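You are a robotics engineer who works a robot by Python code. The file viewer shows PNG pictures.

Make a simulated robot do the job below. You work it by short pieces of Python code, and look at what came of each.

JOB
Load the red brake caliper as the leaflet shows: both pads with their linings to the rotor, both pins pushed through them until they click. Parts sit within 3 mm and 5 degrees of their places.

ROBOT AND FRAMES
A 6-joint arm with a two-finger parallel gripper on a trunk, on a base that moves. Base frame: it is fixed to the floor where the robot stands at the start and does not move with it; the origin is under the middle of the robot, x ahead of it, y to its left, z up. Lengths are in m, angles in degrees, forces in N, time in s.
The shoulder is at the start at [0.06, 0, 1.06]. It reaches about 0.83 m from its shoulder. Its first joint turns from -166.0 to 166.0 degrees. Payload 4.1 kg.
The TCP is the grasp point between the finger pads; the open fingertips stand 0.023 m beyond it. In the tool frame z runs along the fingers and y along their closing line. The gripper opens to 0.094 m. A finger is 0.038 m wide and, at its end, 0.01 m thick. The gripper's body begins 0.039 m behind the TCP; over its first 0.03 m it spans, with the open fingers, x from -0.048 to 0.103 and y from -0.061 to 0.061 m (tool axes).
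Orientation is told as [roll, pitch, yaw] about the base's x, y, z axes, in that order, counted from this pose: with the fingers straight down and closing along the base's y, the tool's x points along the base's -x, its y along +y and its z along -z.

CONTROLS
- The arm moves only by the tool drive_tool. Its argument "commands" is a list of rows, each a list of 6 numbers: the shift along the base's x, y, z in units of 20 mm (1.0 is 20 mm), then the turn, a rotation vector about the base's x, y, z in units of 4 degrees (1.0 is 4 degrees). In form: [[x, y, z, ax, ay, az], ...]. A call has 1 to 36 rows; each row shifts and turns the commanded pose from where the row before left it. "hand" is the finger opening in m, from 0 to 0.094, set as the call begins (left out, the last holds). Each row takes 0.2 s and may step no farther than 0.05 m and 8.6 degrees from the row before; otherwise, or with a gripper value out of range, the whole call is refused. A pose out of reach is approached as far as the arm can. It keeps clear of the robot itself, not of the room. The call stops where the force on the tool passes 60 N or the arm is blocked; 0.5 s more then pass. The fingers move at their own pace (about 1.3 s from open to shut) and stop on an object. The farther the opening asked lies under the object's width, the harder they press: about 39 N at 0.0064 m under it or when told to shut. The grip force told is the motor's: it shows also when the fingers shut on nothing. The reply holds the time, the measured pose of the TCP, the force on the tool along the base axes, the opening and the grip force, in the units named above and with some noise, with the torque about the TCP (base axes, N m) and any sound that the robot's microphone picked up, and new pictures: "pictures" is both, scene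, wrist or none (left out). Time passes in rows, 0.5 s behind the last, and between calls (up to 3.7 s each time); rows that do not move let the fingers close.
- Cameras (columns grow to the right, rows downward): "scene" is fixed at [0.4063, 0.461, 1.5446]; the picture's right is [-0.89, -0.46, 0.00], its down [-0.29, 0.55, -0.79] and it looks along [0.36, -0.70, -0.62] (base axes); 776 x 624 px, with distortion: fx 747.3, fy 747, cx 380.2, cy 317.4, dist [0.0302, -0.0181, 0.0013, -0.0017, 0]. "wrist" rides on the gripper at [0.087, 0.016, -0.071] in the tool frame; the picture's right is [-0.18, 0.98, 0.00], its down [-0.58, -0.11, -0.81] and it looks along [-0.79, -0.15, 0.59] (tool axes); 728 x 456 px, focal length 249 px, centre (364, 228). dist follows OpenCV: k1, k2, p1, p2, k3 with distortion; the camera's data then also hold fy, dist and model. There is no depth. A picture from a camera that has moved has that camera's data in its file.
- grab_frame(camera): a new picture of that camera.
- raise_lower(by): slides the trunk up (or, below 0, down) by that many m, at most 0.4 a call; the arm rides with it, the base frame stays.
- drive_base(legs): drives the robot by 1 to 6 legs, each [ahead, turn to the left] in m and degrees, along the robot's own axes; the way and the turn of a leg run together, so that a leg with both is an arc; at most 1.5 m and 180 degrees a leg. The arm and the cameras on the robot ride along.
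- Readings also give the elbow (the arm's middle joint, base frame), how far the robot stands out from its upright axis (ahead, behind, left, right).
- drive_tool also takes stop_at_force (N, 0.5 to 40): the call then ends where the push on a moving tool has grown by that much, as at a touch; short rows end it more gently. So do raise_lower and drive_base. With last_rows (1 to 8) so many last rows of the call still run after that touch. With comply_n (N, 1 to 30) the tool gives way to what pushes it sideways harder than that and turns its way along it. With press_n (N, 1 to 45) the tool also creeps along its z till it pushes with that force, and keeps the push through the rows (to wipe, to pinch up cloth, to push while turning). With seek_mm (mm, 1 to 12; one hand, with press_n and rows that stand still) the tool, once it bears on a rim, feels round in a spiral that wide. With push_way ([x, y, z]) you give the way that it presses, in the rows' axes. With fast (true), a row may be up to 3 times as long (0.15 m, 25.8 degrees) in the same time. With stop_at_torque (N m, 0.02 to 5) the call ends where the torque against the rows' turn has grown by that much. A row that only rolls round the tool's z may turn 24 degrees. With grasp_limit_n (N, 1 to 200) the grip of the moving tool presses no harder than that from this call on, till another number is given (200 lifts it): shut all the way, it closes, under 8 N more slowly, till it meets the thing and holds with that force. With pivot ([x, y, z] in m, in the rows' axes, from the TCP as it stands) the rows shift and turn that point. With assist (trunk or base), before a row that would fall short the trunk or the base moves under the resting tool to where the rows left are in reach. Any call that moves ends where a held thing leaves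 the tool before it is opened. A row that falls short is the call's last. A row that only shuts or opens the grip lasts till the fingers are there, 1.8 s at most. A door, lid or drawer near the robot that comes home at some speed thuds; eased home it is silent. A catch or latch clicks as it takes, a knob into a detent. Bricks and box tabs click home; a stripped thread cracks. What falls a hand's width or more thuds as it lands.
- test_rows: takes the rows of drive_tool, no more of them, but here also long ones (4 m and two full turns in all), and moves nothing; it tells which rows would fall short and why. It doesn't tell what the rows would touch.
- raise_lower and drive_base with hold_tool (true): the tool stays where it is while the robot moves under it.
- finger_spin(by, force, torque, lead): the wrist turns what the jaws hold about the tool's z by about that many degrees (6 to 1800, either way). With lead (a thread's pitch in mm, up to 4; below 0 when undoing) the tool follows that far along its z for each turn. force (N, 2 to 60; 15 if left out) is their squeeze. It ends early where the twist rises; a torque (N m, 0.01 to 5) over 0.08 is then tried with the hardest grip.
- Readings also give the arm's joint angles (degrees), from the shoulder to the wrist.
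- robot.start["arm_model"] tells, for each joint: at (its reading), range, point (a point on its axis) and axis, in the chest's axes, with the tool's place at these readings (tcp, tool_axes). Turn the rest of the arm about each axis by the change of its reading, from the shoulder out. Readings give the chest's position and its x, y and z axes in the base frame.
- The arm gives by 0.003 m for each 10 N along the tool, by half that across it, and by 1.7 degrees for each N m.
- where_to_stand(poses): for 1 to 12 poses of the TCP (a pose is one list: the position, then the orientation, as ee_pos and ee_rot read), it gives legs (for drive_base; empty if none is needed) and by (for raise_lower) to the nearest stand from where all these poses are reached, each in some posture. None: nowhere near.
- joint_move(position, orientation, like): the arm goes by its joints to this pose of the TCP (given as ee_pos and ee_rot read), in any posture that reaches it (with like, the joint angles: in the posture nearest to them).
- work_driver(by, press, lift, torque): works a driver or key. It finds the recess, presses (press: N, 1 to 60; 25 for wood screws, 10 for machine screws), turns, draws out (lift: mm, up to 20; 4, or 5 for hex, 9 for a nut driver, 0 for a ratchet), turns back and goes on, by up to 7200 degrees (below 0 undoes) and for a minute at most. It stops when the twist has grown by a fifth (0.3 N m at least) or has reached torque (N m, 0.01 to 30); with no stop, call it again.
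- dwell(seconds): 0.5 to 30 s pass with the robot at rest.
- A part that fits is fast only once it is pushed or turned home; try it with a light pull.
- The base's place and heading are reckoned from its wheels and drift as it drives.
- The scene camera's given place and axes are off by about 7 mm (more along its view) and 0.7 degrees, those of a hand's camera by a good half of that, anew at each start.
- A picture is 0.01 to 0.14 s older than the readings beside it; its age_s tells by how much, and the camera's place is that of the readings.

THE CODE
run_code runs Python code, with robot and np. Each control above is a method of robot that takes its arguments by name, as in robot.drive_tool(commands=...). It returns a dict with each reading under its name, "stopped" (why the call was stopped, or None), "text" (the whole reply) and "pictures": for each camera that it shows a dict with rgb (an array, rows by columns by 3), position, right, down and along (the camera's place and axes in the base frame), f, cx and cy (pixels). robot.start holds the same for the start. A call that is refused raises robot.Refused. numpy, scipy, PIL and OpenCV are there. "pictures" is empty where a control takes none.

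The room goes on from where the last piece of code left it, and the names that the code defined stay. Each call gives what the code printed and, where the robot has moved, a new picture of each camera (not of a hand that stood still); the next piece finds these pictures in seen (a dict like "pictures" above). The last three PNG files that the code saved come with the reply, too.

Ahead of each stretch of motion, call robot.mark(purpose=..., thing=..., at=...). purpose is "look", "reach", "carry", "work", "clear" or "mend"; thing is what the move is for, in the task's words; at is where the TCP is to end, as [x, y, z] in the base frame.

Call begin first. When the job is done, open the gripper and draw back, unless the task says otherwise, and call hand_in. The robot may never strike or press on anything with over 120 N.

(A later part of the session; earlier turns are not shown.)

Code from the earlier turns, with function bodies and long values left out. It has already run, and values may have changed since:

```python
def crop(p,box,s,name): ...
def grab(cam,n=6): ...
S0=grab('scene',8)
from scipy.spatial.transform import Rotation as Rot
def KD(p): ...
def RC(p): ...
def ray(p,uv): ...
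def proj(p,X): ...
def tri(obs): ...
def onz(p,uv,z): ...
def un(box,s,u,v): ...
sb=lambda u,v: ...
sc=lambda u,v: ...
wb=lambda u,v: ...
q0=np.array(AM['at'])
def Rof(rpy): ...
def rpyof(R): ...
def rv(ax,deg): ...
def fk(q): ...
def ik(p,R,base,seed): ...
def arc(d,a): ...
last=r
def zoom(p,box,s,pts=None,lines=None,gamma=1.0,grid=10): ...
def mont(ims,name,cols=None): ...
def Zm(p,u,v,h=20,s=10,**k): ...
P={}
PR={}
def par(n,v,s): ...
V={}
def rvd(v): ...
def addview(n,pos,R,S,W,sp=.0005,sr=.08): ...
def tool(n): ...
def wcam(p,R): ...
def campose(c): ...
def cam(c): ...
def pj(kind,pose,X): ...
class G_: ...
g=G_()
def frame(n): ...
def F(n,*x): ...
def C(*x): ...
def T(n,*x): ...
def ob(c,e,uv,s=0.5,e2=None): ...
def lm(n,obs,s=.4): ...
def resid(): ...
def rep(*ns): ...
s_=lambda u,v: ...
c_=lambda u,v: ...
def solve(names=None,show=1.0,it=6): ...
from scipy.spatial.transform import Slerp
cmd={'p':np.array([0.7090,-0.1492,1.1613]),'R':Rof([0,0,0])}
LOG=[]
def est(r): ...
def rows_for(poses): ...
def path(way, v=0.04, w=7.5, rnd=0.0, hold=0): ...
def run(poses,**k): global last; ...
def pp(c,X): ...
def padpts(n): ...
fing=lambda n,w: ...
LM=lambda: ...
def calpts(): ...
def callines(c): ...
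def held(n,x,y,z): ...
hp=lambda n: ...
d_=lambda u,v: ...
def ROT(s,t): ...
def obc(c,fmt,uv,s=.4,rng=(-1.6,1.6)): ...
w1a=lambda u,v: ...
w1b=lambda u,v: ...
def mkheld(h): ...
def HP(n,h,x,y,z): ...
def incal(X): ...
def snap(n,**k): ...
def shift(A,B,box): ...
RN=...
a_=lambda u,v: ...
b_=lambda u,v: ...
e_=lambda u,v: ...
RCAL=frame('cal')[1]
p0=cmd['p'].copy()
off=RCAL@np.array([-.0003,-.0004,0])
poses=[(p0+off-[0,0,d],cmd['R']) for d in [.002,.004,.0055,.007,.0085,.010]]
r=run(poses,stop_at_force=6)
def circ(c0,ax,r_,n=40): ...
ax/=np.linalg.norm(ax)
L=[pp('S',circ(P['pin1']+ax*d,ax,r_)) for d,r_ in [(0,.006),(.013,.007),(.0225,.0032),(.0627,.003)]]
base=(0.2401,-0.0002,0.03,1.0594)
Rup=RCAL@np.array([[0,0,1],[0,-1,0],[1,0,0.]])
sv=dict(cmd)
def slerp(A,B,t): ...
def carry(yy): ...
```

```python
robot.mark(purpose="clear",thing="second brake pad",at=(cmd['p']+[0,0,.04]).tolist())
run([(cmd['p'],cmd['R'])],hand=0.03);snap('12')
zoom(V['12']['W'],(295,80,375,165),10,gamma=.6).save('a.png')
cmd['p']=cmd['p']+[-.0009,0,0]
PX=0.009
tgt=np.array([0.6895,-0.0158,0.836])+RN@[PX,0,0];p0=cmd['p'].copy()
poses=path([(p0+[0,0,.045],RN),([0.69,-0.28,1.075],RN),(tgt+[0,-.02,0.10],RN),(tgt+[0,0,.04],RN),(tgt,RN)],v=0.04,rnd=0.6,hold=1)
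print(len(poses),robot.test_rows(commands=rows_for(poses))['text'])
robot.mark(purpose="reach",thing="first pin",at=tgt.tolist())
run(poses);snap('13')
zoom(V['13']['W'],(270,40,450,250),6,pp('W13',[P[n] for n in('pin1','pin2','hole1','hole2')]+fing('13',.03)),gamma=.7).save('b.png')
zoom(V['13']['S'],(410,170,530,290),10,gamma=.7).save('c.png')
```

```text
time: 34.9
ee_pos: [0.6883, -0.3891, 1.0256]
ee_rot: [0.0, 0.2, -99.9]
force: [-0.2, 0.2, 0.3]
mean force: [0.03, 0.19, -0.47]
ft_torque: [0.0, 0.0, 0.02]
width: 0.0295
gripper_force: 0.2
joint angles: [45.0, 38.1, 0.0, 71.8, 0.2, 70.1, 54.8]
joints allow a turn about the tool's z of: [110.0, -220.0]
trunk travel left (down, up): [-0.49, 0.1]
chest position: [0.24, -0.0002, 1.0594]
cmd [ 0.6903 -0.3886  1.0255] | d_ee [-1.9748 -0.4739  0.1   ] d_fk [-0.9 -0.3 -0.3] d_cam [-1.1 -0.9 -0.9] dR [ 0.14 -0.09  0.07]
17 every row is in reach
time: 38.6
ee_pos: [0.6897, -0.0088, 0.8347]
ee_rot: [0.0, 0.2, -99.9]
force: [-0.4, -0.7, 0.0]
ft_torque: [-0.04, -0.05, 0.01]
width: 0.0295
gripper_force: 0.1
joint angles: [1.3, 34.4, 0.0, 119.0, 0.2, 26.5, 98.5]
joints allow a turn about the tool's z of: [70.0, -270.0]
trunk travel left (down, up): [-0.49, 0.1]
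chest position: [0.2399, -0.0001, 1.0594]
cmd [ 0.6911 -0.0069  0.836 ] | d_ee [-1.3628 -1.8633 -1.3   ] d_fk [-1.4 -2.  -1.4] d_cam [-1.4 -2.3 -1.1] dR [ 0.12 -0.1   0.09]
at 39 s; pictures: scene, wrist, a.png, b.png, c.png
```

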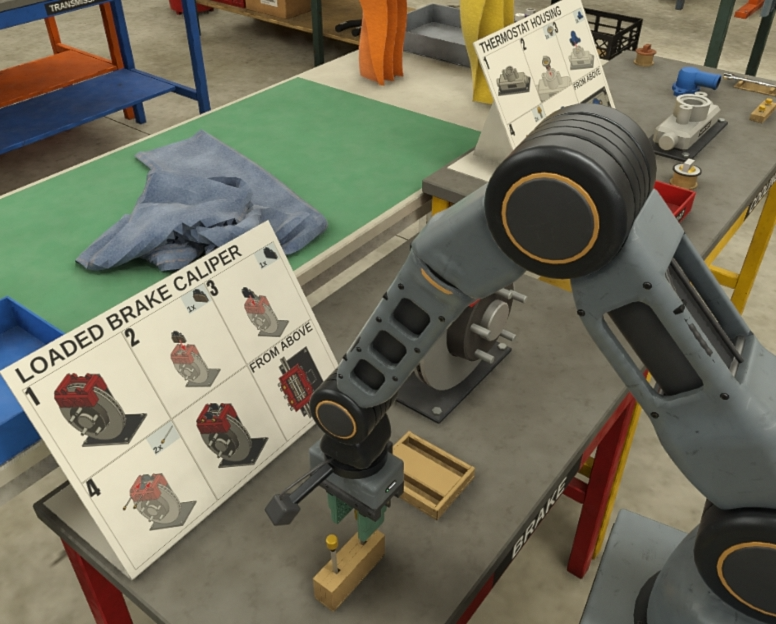

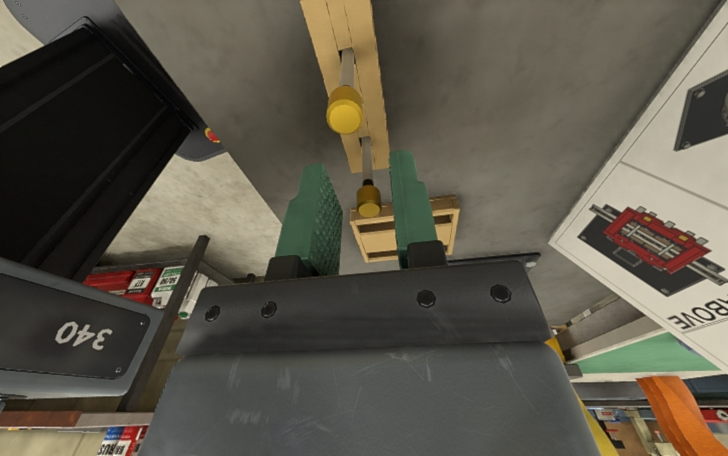

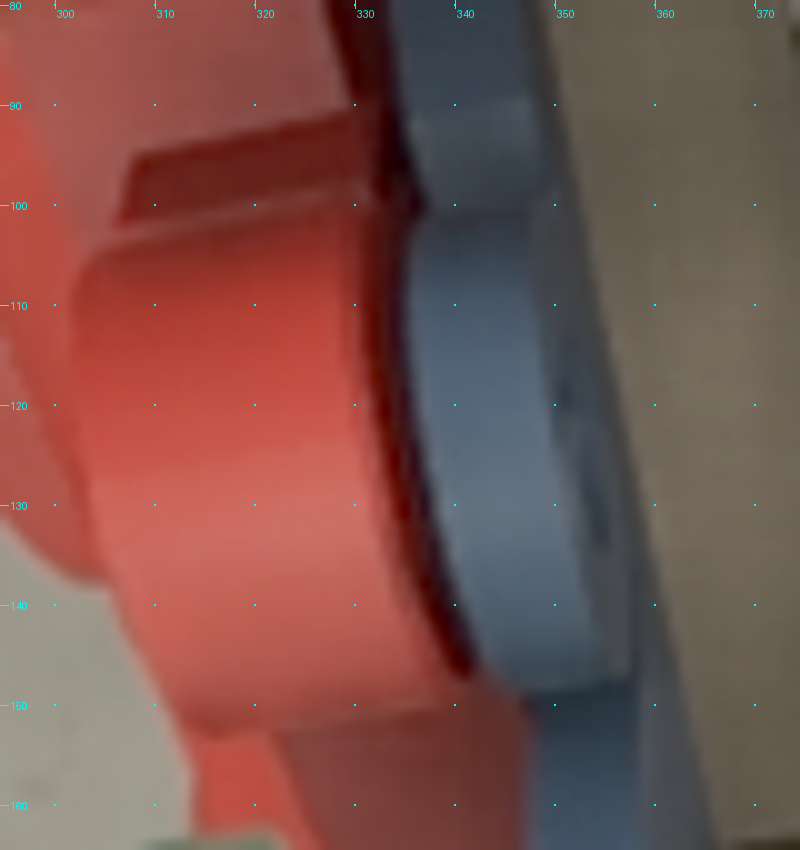

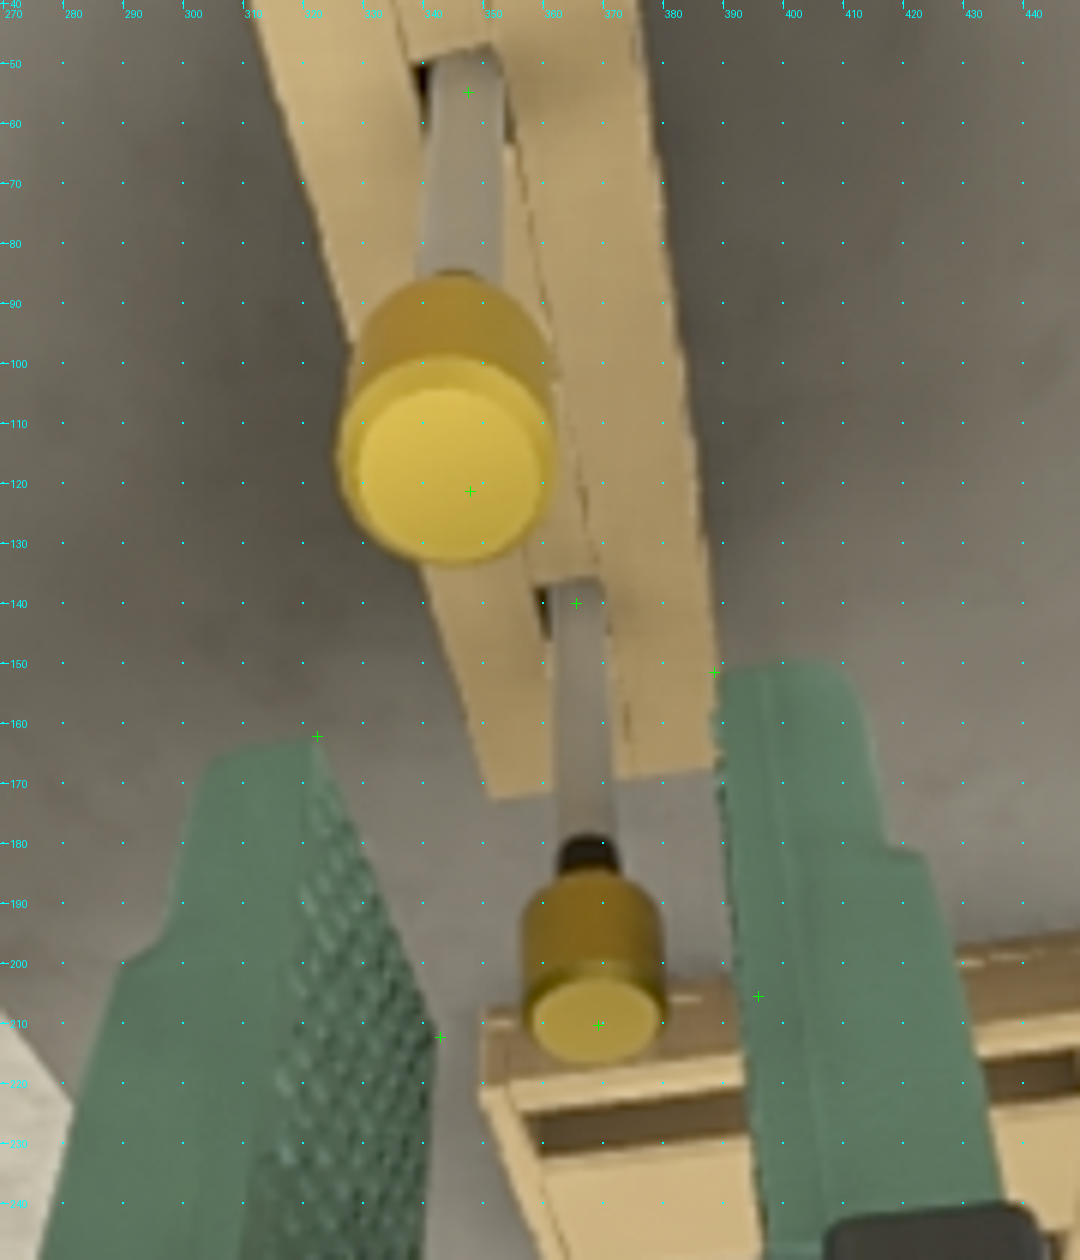

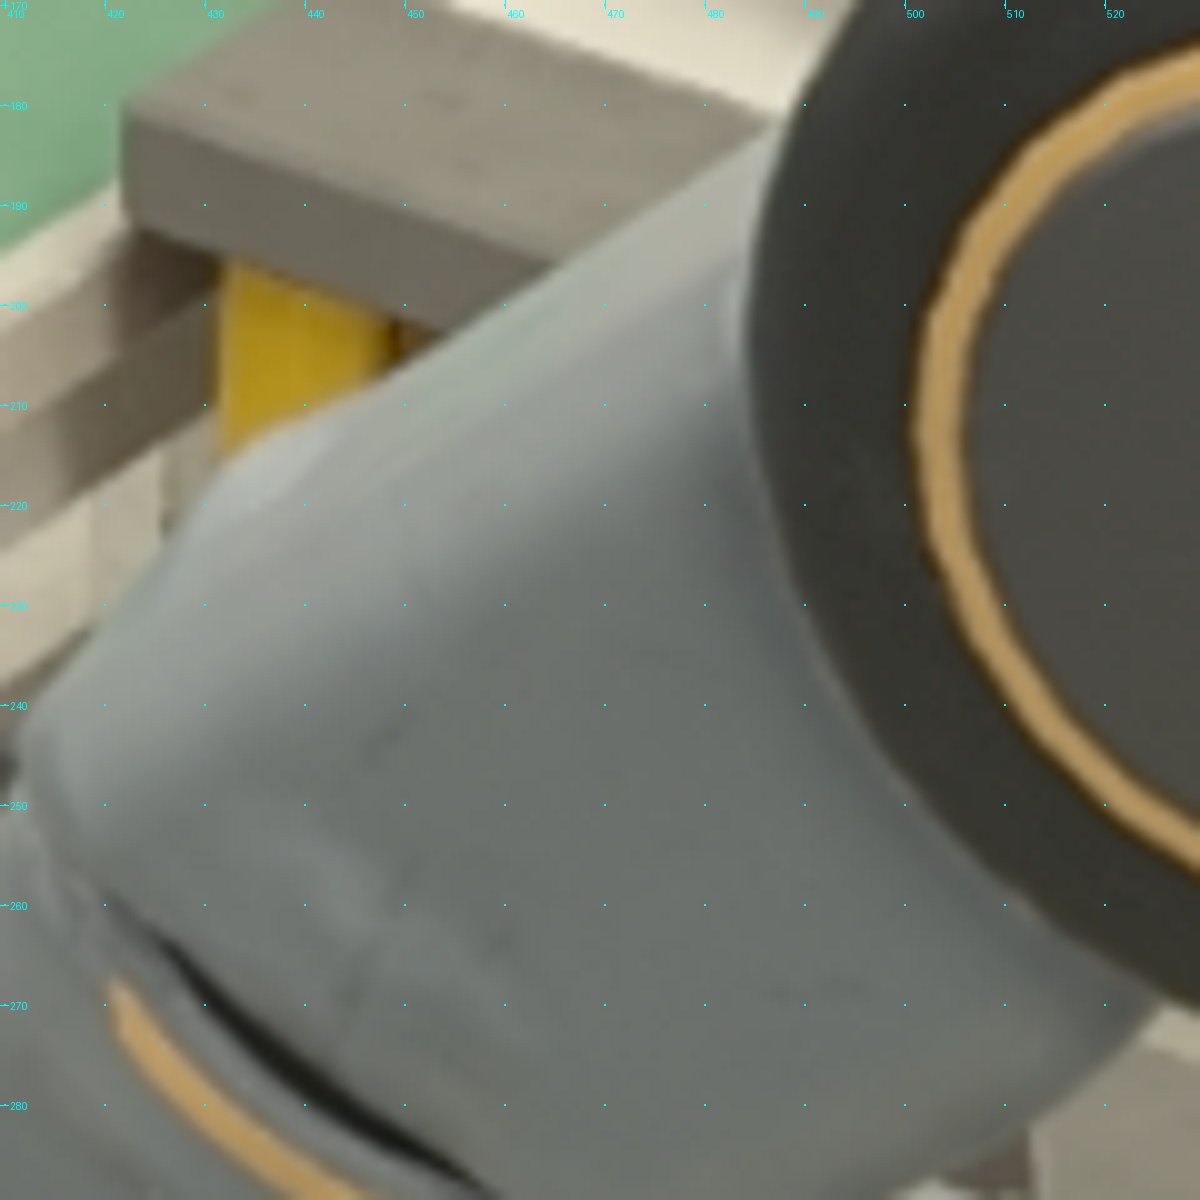

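```python
e_=lambda u,v:un((270,40),6,u,v)
lm('pin1',[('W13',e_(595,1021))]);lm('pin2',[('W13',e_(450,476))]);lm('blkA',[('W13',e_(489,800))]);lm('hole2',[('W13',e_(463,98))],.8)
solve(['pin1','pin2','hole1','hole2','blkA','vT13','vR13','vT2','vR2']);rep('pin1','pin2','hole1','hole2','vT13')
def intool(n,X): o,R=tool(n);return (R.T@(X-o)*1e3).round(1)
for k in ('pin1','hole1','pin2','hole2'): print(k,intool('13',P[k]))
for c,r_ in LOG: print(r_['time'],((r_['pfk']-c['p'])*1e3).round(1),((np.array(r_['ee_pos'])-c['p'])*1e3).round(1),r_['joint angles'])
```

```text
rms 0.2853913953462344 2
   W1 T('1',-g.fx,g.fy,g.fz) [-0.3  2.2]
   S HP('4','hA',0,g.lt,g.lb) [-0.2 -1.2]
   W6 C(-g.xb,g.yi,g.zt) [ 0.9 -0.5]
pin1 [ 0.691  -0.0154  0.8234] +- [0.0002 0.0002 0.0003]
pin2 [0.6998 0.0336 0.8233] +- [0.0002 0.0004 0.0006]
hole1 [ 0.6891 -0.0165  0.7607] +- [0.0004 0.0005 0.0008]
hole2 [0.6976 0.0324 0.7613] +- [0.0002 0.0003 0.0004]
vT13 [ 0.0003 -0.0004  0.0002] +- [0.0002 0.0003 0.0004]
pin1 [-6.   1.9 11.6]
hole1 [-7.6  0.  74.3]
pin2 [43.7  2.1 11.9]
hole2 [42.1 -0.  73.9]
4.5 [ 0.1 -0.  -0.1] [-0.7 -0.5 -1.1] [21.0, 34.4, 0.0, 114.1, 0.1, 31.6, -11.8]
5.8 [ 0.2 -0.5  0.3] [-0.8 -0.4 -0.5] [21.1, 40.2, 0.0, 112.9, 0.1, 27.1, -10.9]
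6.7 [ 0.5 -0.6  0.3] [-0.7 -0.4 -0.5] [21.1, 40.2, 0.0, 112.9, 0.1, 27.0, -10.8]
10.8 [-1.1 -0.1 -2.2] [-0.6 -0.4 -1.8] [42.1, 47.0, 0.0, 44.3, -0.1, 88.8, -122.2]
14.3 [-0.3  0.4 -0.5] [-0.7 -0.   1.5] [41.8, 47.5, 0.0, 54.0, -0.4, 78.8, -121.6]
16.9 [-0.   0.  -0.6] [-0.8 -1.1 -0.9] [41.9, 47.5, 0.0, 55.3, -0.2, 77.3, -121.8]
17.1 [ 0.4  0.6 -0.5] [-0.4 -0.5 -0.7] [41.9, 47.5, 0.0, 55.3, -0.2, 77.3, -121.8]
18.1 [ 1.   0.9 -0.1] [-0.1 -0.  -0.8] [41.9, 47.5, 0.0, 55.2, -0.2, 77.3, -121.8]
19.1 [ 0.9  1.  -1.1] [ 0.  -0.  -0.8] [41.9, 47.6, 0.0, 55.2, -0.2, 77.3, -121.8]
23.5 [ 1.5 -1.8 -1.3] [ 0.8 -1.  -0.4] [29.0, 42.2, 0.0, 109.0, 0.2, 28.9, -19.4]
24.5 [ 1.2 -0.7 -1.6] [ 0.8 -0.9 -0.3] [28.9, 42.2, 0.0, 109.1, 0.2, 28.9, -19.3]
28.8 [-2.3 -0.3  0.3] [-2.  -0.5  0.2] [44.9, 35.0, 0.0, 64.0, -0.2, 81.0, 55.0]
32.1 [-1.3  0.5  0.5] [-0.7  1.1  0.7] [44.8, 37.6, 0.0, 71.5, -0.2, 70.9, 55.1]
34.0 [-0.9 -0.3 -0.3] [-2.  -0.4  0.2] [45.0, 38.1, 0.0, 71.8, 0.2, 70.1, 54.8]
34.9 [-0.9 -0.3 -0.3] [-2.  -0.5  0.1] [45.0, 38.1, 0.0, 71.8, 0.2, 70.1, 54.8]
38.6 [-1.4 -2.  -1.4] [-1.4 -1.9 -1.3] [1.3, 34.4, 0.0, 119.0, 0.2, 26.5, 98.5]
at 39 s; pictures: none, as the robot has not moved
```

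```python
tgt=cmd['p']+RN@[.0033,0.0002,-.0012]
run([((cmd['p']+tgt)/2,RN),(tgt,RN)],hand=0.022)
print(RN.T@(P['pin1']-last['pe']))
run([(cmd['p'],cmd['R'])],hand=0.0);snap('14')
zoom(V['14']['W'],(290,90,430,250),7,gamma=.7).save('b.png')
```

```text
time: 39.6
ee_pos: [0.6899, -0.0043, 0.8367]
ee_rot: [0.0, 0.2, -99.9]
force: [0.2, -0.4, -0.3]
ft_torque: [0.01, 0.01, -0.01]
width: 0.0217
gripper_force: 0.3
joint angles: [0.7, 34.1, 0.0, 119.0, 0.2, 26.7, 99.1]
joints allow a turn about the tool's z of: [70.0, -270.0]
trunk travel left (down, up): [-0.49, 0.1]
chest position: [0.24, -0.0001, 1.0594]
cmd [ 0.6918 -0.0037  0.8372] | d_ee [-1.9328 -0.5784 -0.5   ] d_fk [-1.6 -1.1 -0.5] d_cam [-1.4 -3.2 -1.2] dR [ 0.11 -0.11  0.05]
[-0.0097  0.0026  0.013 ]
time: 40.6
ee_pos: [0.69, -0.0042, 0.8371]
ee_rot: [0.0, 0.2, -99.9]
force: [-0.3, -0.2, 0.0]
mean force: [-0.13, 0.1, -0.07]
ft_torque: [0.03, -0.01, 0.0]
width: 0.0114
gripper_force: 39.3
joint angles: [0.7, 34.1, 0.0, 119.0, 0.2, 26.8, 99.1]
joints allow a turn about the tool's z of: [70.0, -270.0]
trunk travel left (down, up): [-0.49, 0.1]
chest position: [0.24, -0.0001, 1.0594]
cmd [ 0.6918 -0.0037  0.8372] | d_ee [-1.8328 -0.4784 -0.1   ] d_fk [-1.9 -1.1 -0.5] d_cam [-1.3 -3.2 -0.8] dR [ 0.11 -0.08  0.05]
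at 41 s; pictures: scene, wrist, b.png
```

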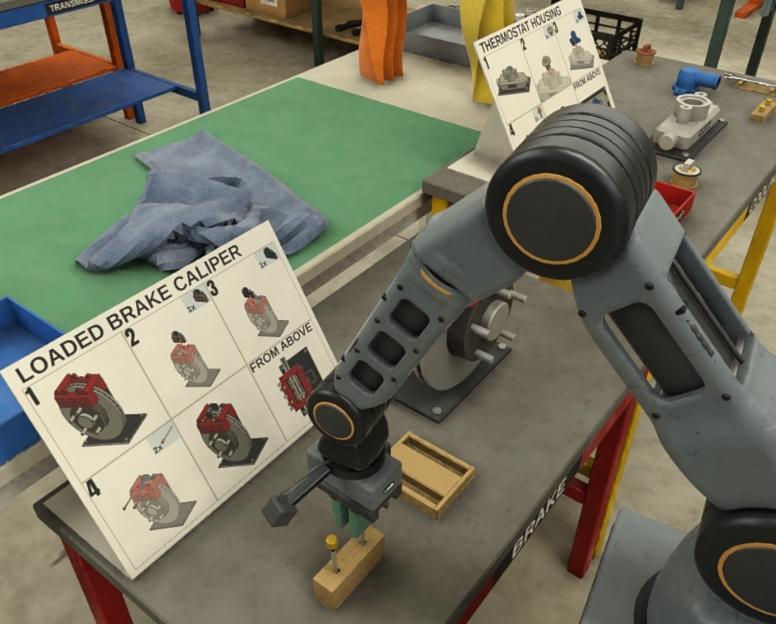

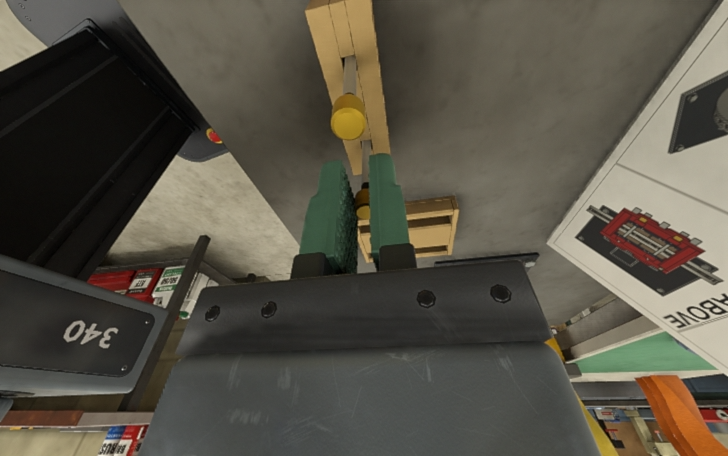

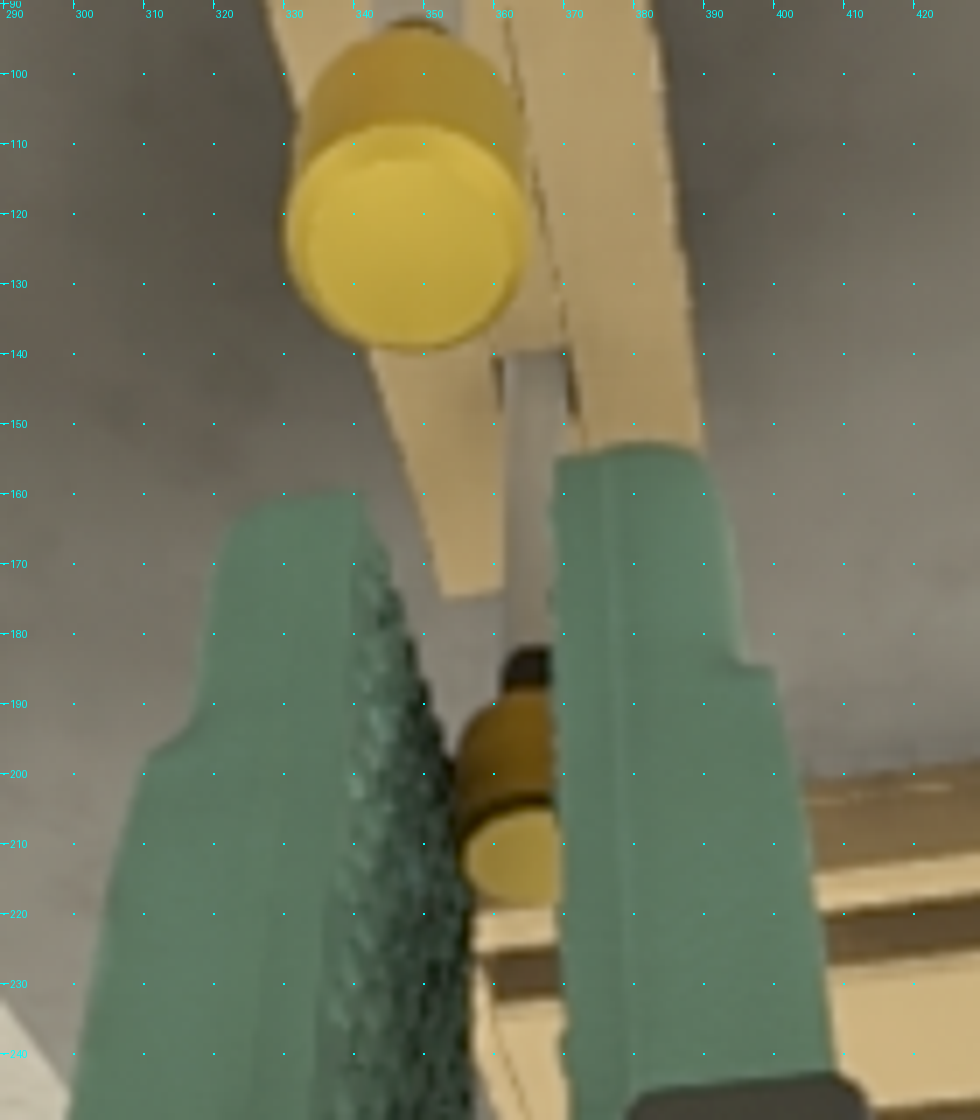

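```python
cmd['p']=cmd['p']+[-.0012,-.0012,-.0006]
def pinpose(dirn,tip,X):
    # tool pose that lays the pin (dirn, tip in tool axes) along the caliper's axis with its tip at X
    d=np.array(dirn,float);d/=np.linalg.norm(d);w=np.cross(Rup@d,RCAL[:,0]);R=Rot.from_rotvec(w).as_matrix()@Rup
    return X-R@np.array(tip),R
def carry(tgt,Rt):
    p0,R0=cmd['p'].copy(),cmd['R'];pre=[(p0+[0,0,d],R0) for d in(.008,.02,.036)]
    cmd['p']=pre[-1][0]
    ps=path([(p0+[0,0,.08],R0),(C(-0.155,0.2,0.025),slerp(R0,Rt,.5)),(tgt+RCAL@[-.016,.02,.010],Rt),(tgt,Rt)],rnd=0.7,hold=2)
    cmd['p']=p0;return pre+ps
tgt,Rt=pinpose([-1.5,0,62.7],[-.012,0,.113],C(-0.052,-g.hy,0))
poses=carry(tgt,Rt);q=np.array(last['joint angles'])
for p,R in poses[10:-2]:
    q,e=ik(p,R,base,q);print(q.round(0),round(e,3),incal(p+R@[-.012,0,.114]))
t=robot.test_rows(commands=rows_for(poses))['text'];print(len(poses),t)
if t.startswith('every'):
    robot.mark(purpose="carry",thing="first pin",at=tgt.tolist())
    run(poses);snap('15')
```

```text
[ 36.  -1.   0. 140.  60.  35.  41.] 0.0 [ -84.1  273.  -102.1]
[ 43.  -2.   0. 142.  67.  40.  34.] 0.0 [-83.  254.5 -82.7]
[ 49.  -3.   0. 142.  73.  45.  30.] 0.0 [-81.7 234.4 -63.9]
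[ 56.  -1.   0. 142.  78.  51.  24.] 0.0 [-78.2 210.7 -52.3]
[ 61.   3.   0. 141.  83.  56.  20.] 0.0 [-73.8 184.5 -44.6]
[ 66.   7.   0. 140.  88.  61.  17.] 0.0 [-70.1 157.1 -36.4]
[ 70.  12.   0. 139.  91.  66.  16.] 0.0 [-67.2 128.5 -27.9]
[ 73.  16.   0. 137.  95.  70.  15.] 0.0 [-65.3  98.9 -19.2]
[ 76.  20.   0. 134.  99.  75.  16.] 0.0 [-64.4  68.3 -10.6]
[ 78.  24.   0. 132. 102.  79.  18.] 0.0 [-64.6  36.7  -2.1]
[ 80.  28.   0. 129. 107.  82.  20.] 0.0 [-65.2   4.4   5.5]
[ 80.  31.   0. 126. 109.  84.  21.] 0.0 [-59.8 -20.7   5.5]
[ 79.  34.   0. 123. 110.  83.  22.] 0.0 [-51. -32.   0.]
25 every row is in reach
time: 45.7
ee_pos: [0.5462, -0.3923, 1.0128]
ee_rot: [-177.7, 88.7, -7.5]
force: [0.2, 0.6, -0.5]
mean force: [0.47, -0.61, -0.49]
ft_torque: [-0.01, 0.01, 0.01]
width: 0.0114
gripper_force: 39.1
joint angles: [78.9, 33.1, 0.0, 123.2, 109.8, 82.9, 22.3]
joints allow a turn about the tool's z of: [150.0, -190.0]
trunk travel left (down, up): [-0.49, 0.1]
chest position: [0.2399, -0.0001, 1.0594]
cmd [ 0.5456 -0.3946  1.0094] | d_ee [0.5649 2.26   3.389 ] d_fk [-0.2  1.7  1.7] d_cam [-0.7  1.8  0.8] dR [0.09 0.1  0.07]
at 46 s; pictures: scene, wrist
```

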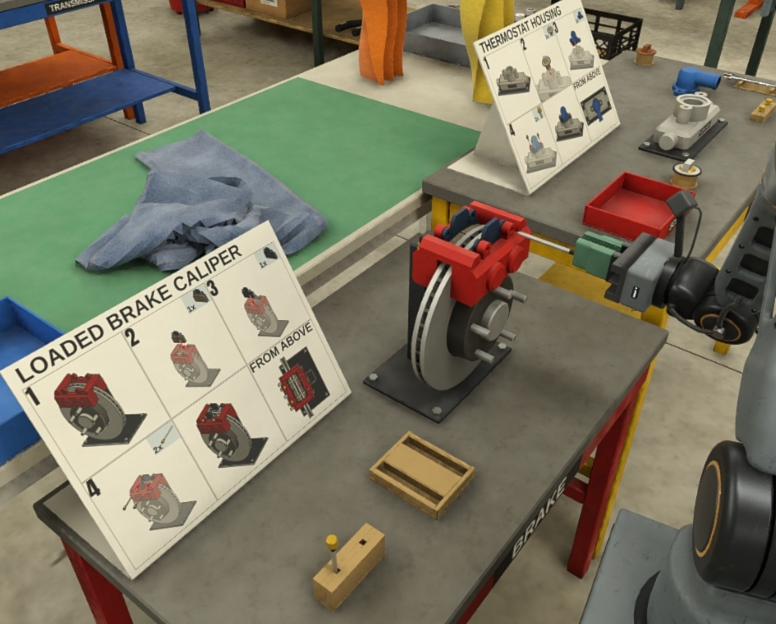

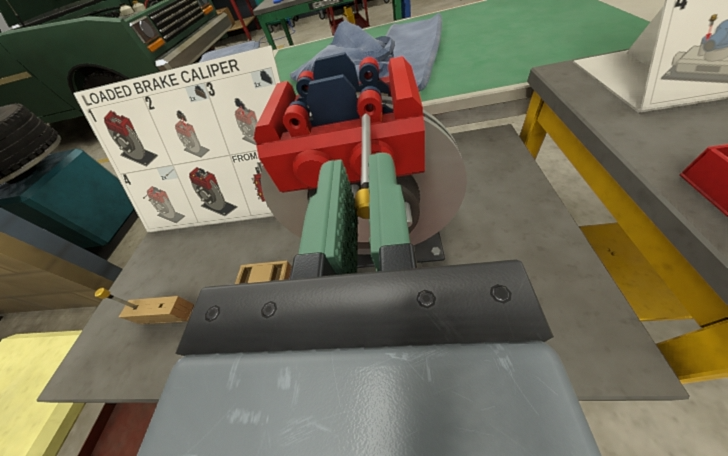

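```python
pn=[T('15',-.012,0,.113),T('15',-.0097,0,.013)]
zoom(V['15']['W'],(250,45,435,160),8,pp('W15',calpts()+pn),gamma=.7).save('a.png')
mont([zoom(V['15']['W'],(345,85,395,150),16,gamma=.7),zoom(V['15']['W'],(345,155,395,220),16,gamma=.7)],'b.png')
zoom(V['15']['S'],(495,210,625,290),12,pp('S',calpts()+pn+fing('15',.0114)),gamma=.7).save('c.png')
```

```text
at 46 s; pictures: a.png, b.png, c.png
```

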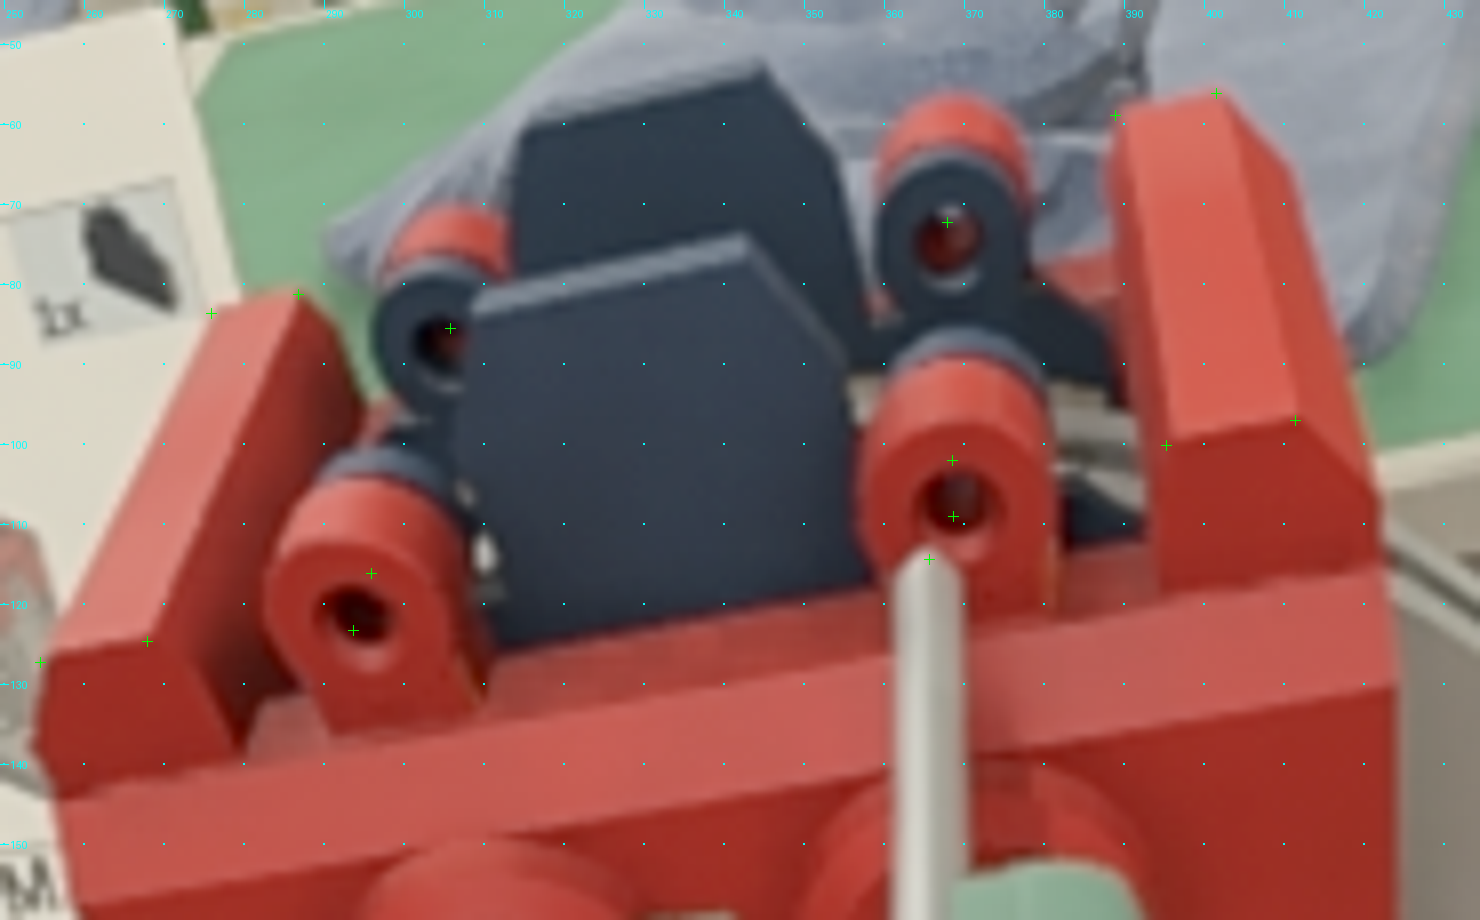

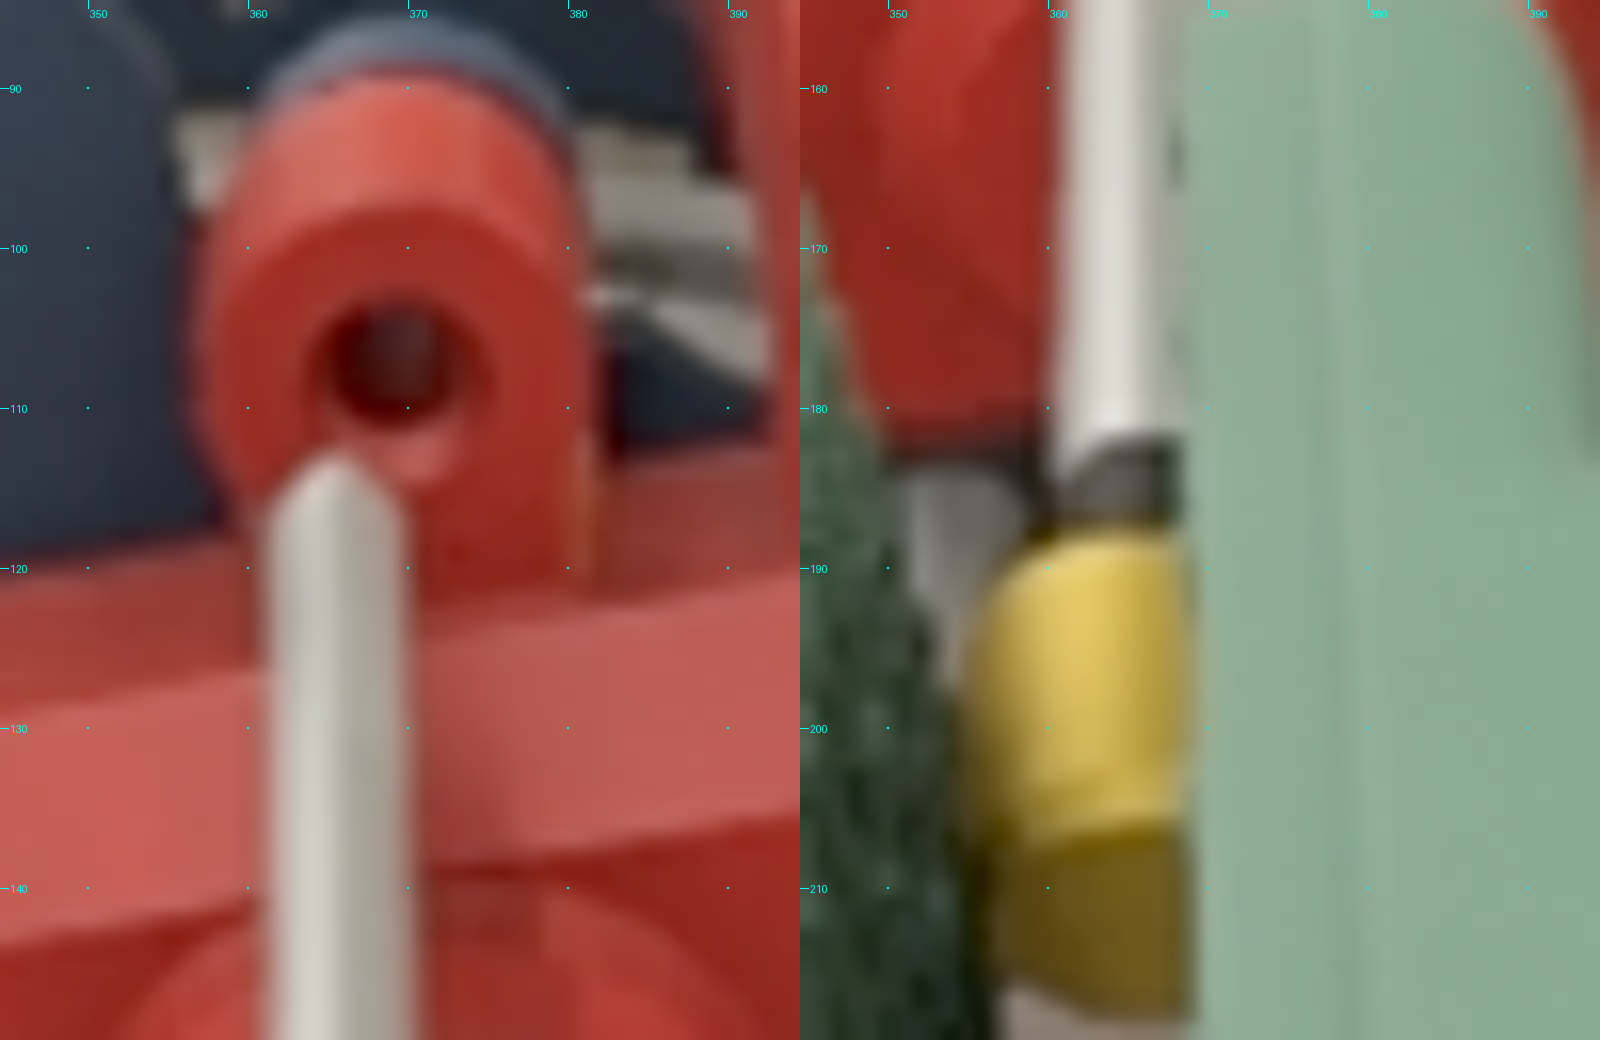

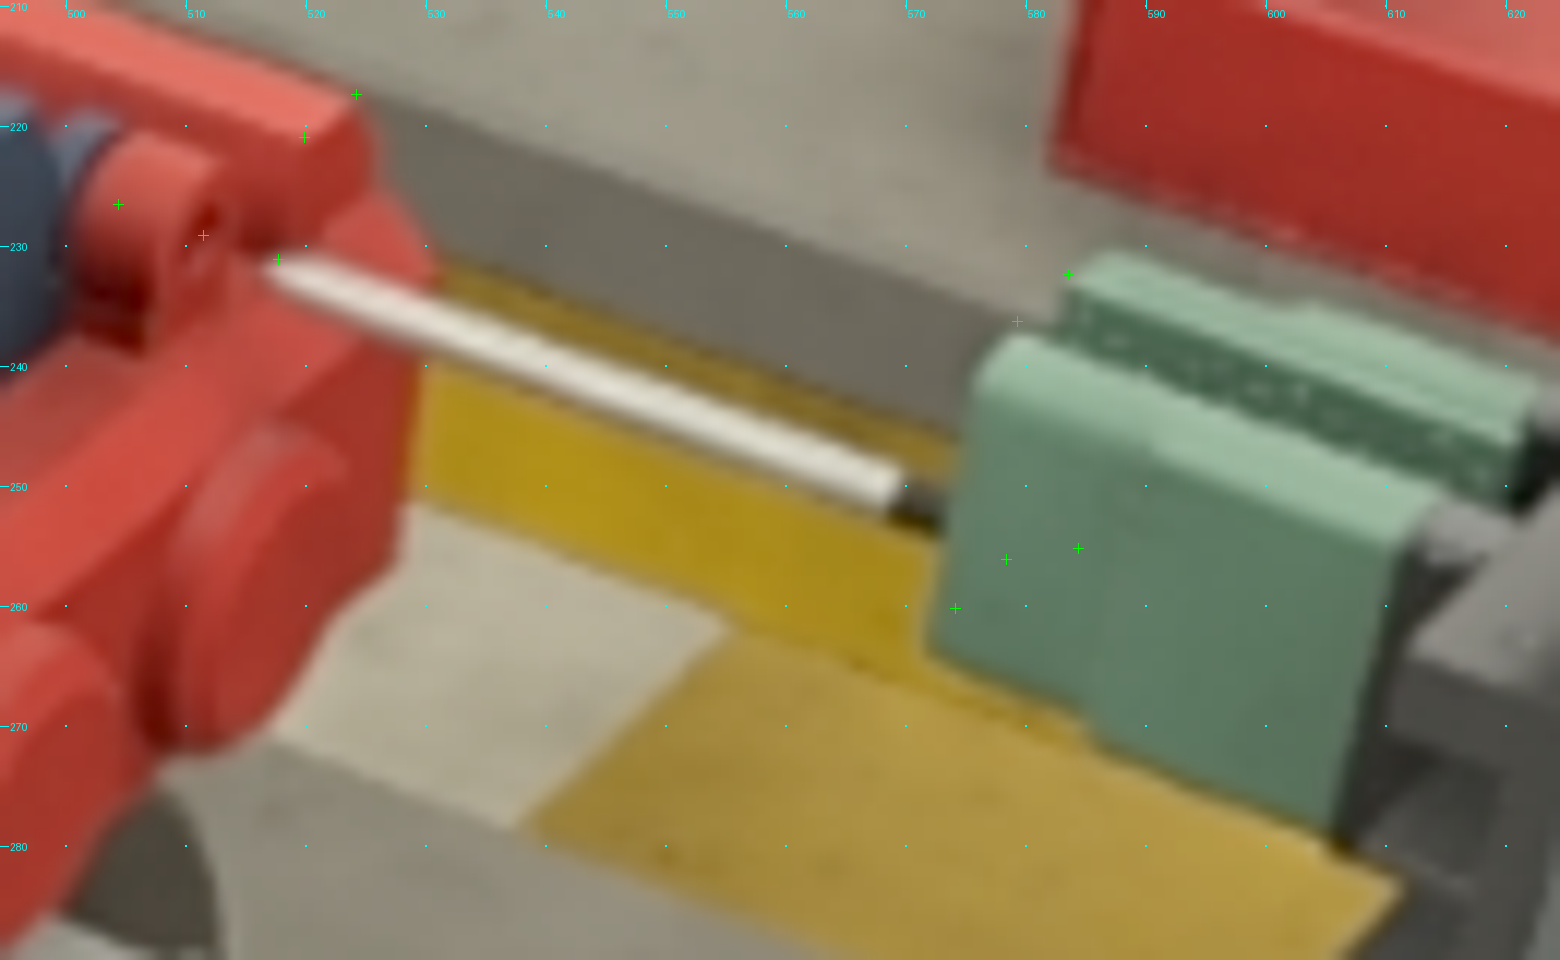

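```python
a_=lambda u,v:un((250,45),8,u,v)
PR['vT15']=(np.zeros(3),np.ones(3)*.0008)
for e,uv in [('C(g.xb,g.yt,g.zt)',(213,310)),('C(g.xb,g.yi,g.zt)',(301,288)),('C(-g.xb,g.yt,g.zt)',(44,656)),('C(-g.xb,g.yi,g.zt)',(156,636)),('C(g.xb,-g.yt,g.zt)',(1221,87)),('C(g.xb,-g.yi,g.zt)',(1120,110)),('C(-g.xb,-g.yt,g.zt)',(1298,417)),('C(-g.xb,-g.yi,g.zt)',(1172,441))]: ob('W15',e,a_(*uv),.5)
ob('W15','C(-g.xo,-g.hy,0)',(369.3,108.8),.3);ob('W15','C(-g.xo,g.hy,0)',(294.0,122.9),.3)
ob('S',"T('15',g.fx,.0061,g.fz)",(583.3,232.8),.8);ob('S',"T('15',g.fx,-.0061,g.fz)",(579,236.9),.8)
par('h1',[-.0097,0,.013],[.001,.0003,.001]);par('t1',[-.012,0,.113],[.004,.002,.004])
def PIN(n,k,s):
    h,t=P['h'+k],P['t'+k];return T(n,*(h+(t-h)/np.linalg.norm(t-h)*s))
ob('W15',"T('15',*P['h1'])",(364.9,211.9));ob('W15',"T('15',*P['t1'])",(365.6,113.5));ob('S',"T('15',*P['t1'])",(516.4,231.4))
for uv in [(365.65,120),(365.8,135),(365.8,148)]: ob('W15',"T('15',*P['h1'])",uv,.3,"T('15',*P['t1'])")
for uv in [(530,236.5),(550,243.95),(571,251.8)]: ob('S',"T('15',*P['h1'])",uv,.3,"T('15',*P['t1'])")
solve();rep('cal','hy','xo','h1','t1','vT15','vR15')
def pinrep(n,k):
    h,t=incal(T(n,*P['h'+k])),incal(T(n,*P['t'+k]));print('head',h,'tip',t,'yaw,elev',np.degrees((t-h)[1:]/(t-h)[0]).round(2))
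pinrep('15','1')
```

```text
rms 0.2813621746578086 2
   W1 T('1',-g.fx,g.fy,g.fz) [-0.5  2.2]
   S HP('4','hA',0,g.lt,g.lb) [-0.2 -1.2]
   W6 C(-g.xb,g.yi,g.zt) [ 0.9 -0.5]
cal [ 0.7139 -0.3915  1.0003 -9.9027] +- [0.0003 0.0003 0.0004 0.0852]
hy [0.0321] +- [0.0001]
xo [0.0414] +- [0.0002]
h1 [-0.0103 -0.0004  0.0138] +- [0.0005 0.0002 0.0006]
t1 [-0.0124  0.0001  0.1147] +- [0.0005 0.0002 0.0008]
vT15 [ 0.0002  0.0005 -0.0002] +- [0.0005 0.0004 0.0005]
vR15 [-0.0023  0.007   0.0086] +- [0.0705 0.0721 0.0719]
head [-151.4  -29.     1. ] tip [-50.4 -29.3   1.1] yaw,elev [-0.17  0.06]
at 46 s; pictures: none, as the robot has not moved
```

```python
RCAL=frame('cal')[1]
p0=cmd['p'].copy();Rt=cmd['R']
poses=[(p0+RCAL@[.002,-.0020,-.0008],Rt)]+[(p0+RCAL@[d,-.0028,-.0010],Rt) for d in [.005,.008,.011,.015,.02,.025,.03,.035,.04,.045,.05,.055,.06,.065]]
robot.mark(purpose="work",thing="first pin",at=poses[-1][0].tolist())
r=run(poses,stop_at_force=8);print(r['stopped']);snap('16');pinrep('16','1')
zoom(V['16']['W'],(230,60,460,230),6,pp('W16',calpts()+[T('16',*P['t1']),T('16',*P['h1'])]),gamma=.7).save('a.png')
zoom(V['16']['S'],(440,190,600,290),9,pp('S',calpts()+[T('16',*P['t1'])]),gamma=.7).save('c.png')
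```

```text
time: 49.3
ee_pos: [0.6006, -0.4056, 1.0103]
ee_rot: [-177.8, 88.7, -7.4]
force: [1.4, 0.9, 1.0]
ft_torque: [0.0, -0.05, 0.11]
width: 0.0114
gripper_force: 39.3
joint angles: [71.5, 36.1, 0.0, 117.3, 116.1, 79.0, 23.8]
joints allow a turn about the tool's z of: [140.0, -190.0]
trunk travel left (down, up): [-0.49, 0.1]
chest position: [0.2402, -0.0001, 1.0594]
stopped in row 15: the force on the tool changed by as much as was asked; the commanded pose now lies on the row's line, as far along as the tool got
cmd [ 0.6092 -0.4085  1.0084] | d_ee [-8.5851  2.8967  1.889 ] d_fk [-9.   2.9  0.9] d_cam [-8.8  2.1  0.9] dR [0.08 0.08 0.28]
stopped in row 15: the force on the tool changed by as much as was asked; the commanded pose now lies on the row's line, as far along as the tool got
head [-95.2 -32.9  -0.6] tip [  5.8 -32.9  -0.4] yaw,elev [0.   0.11]
at 49 s; pictures: scene, wrist, a.png, c.png
```

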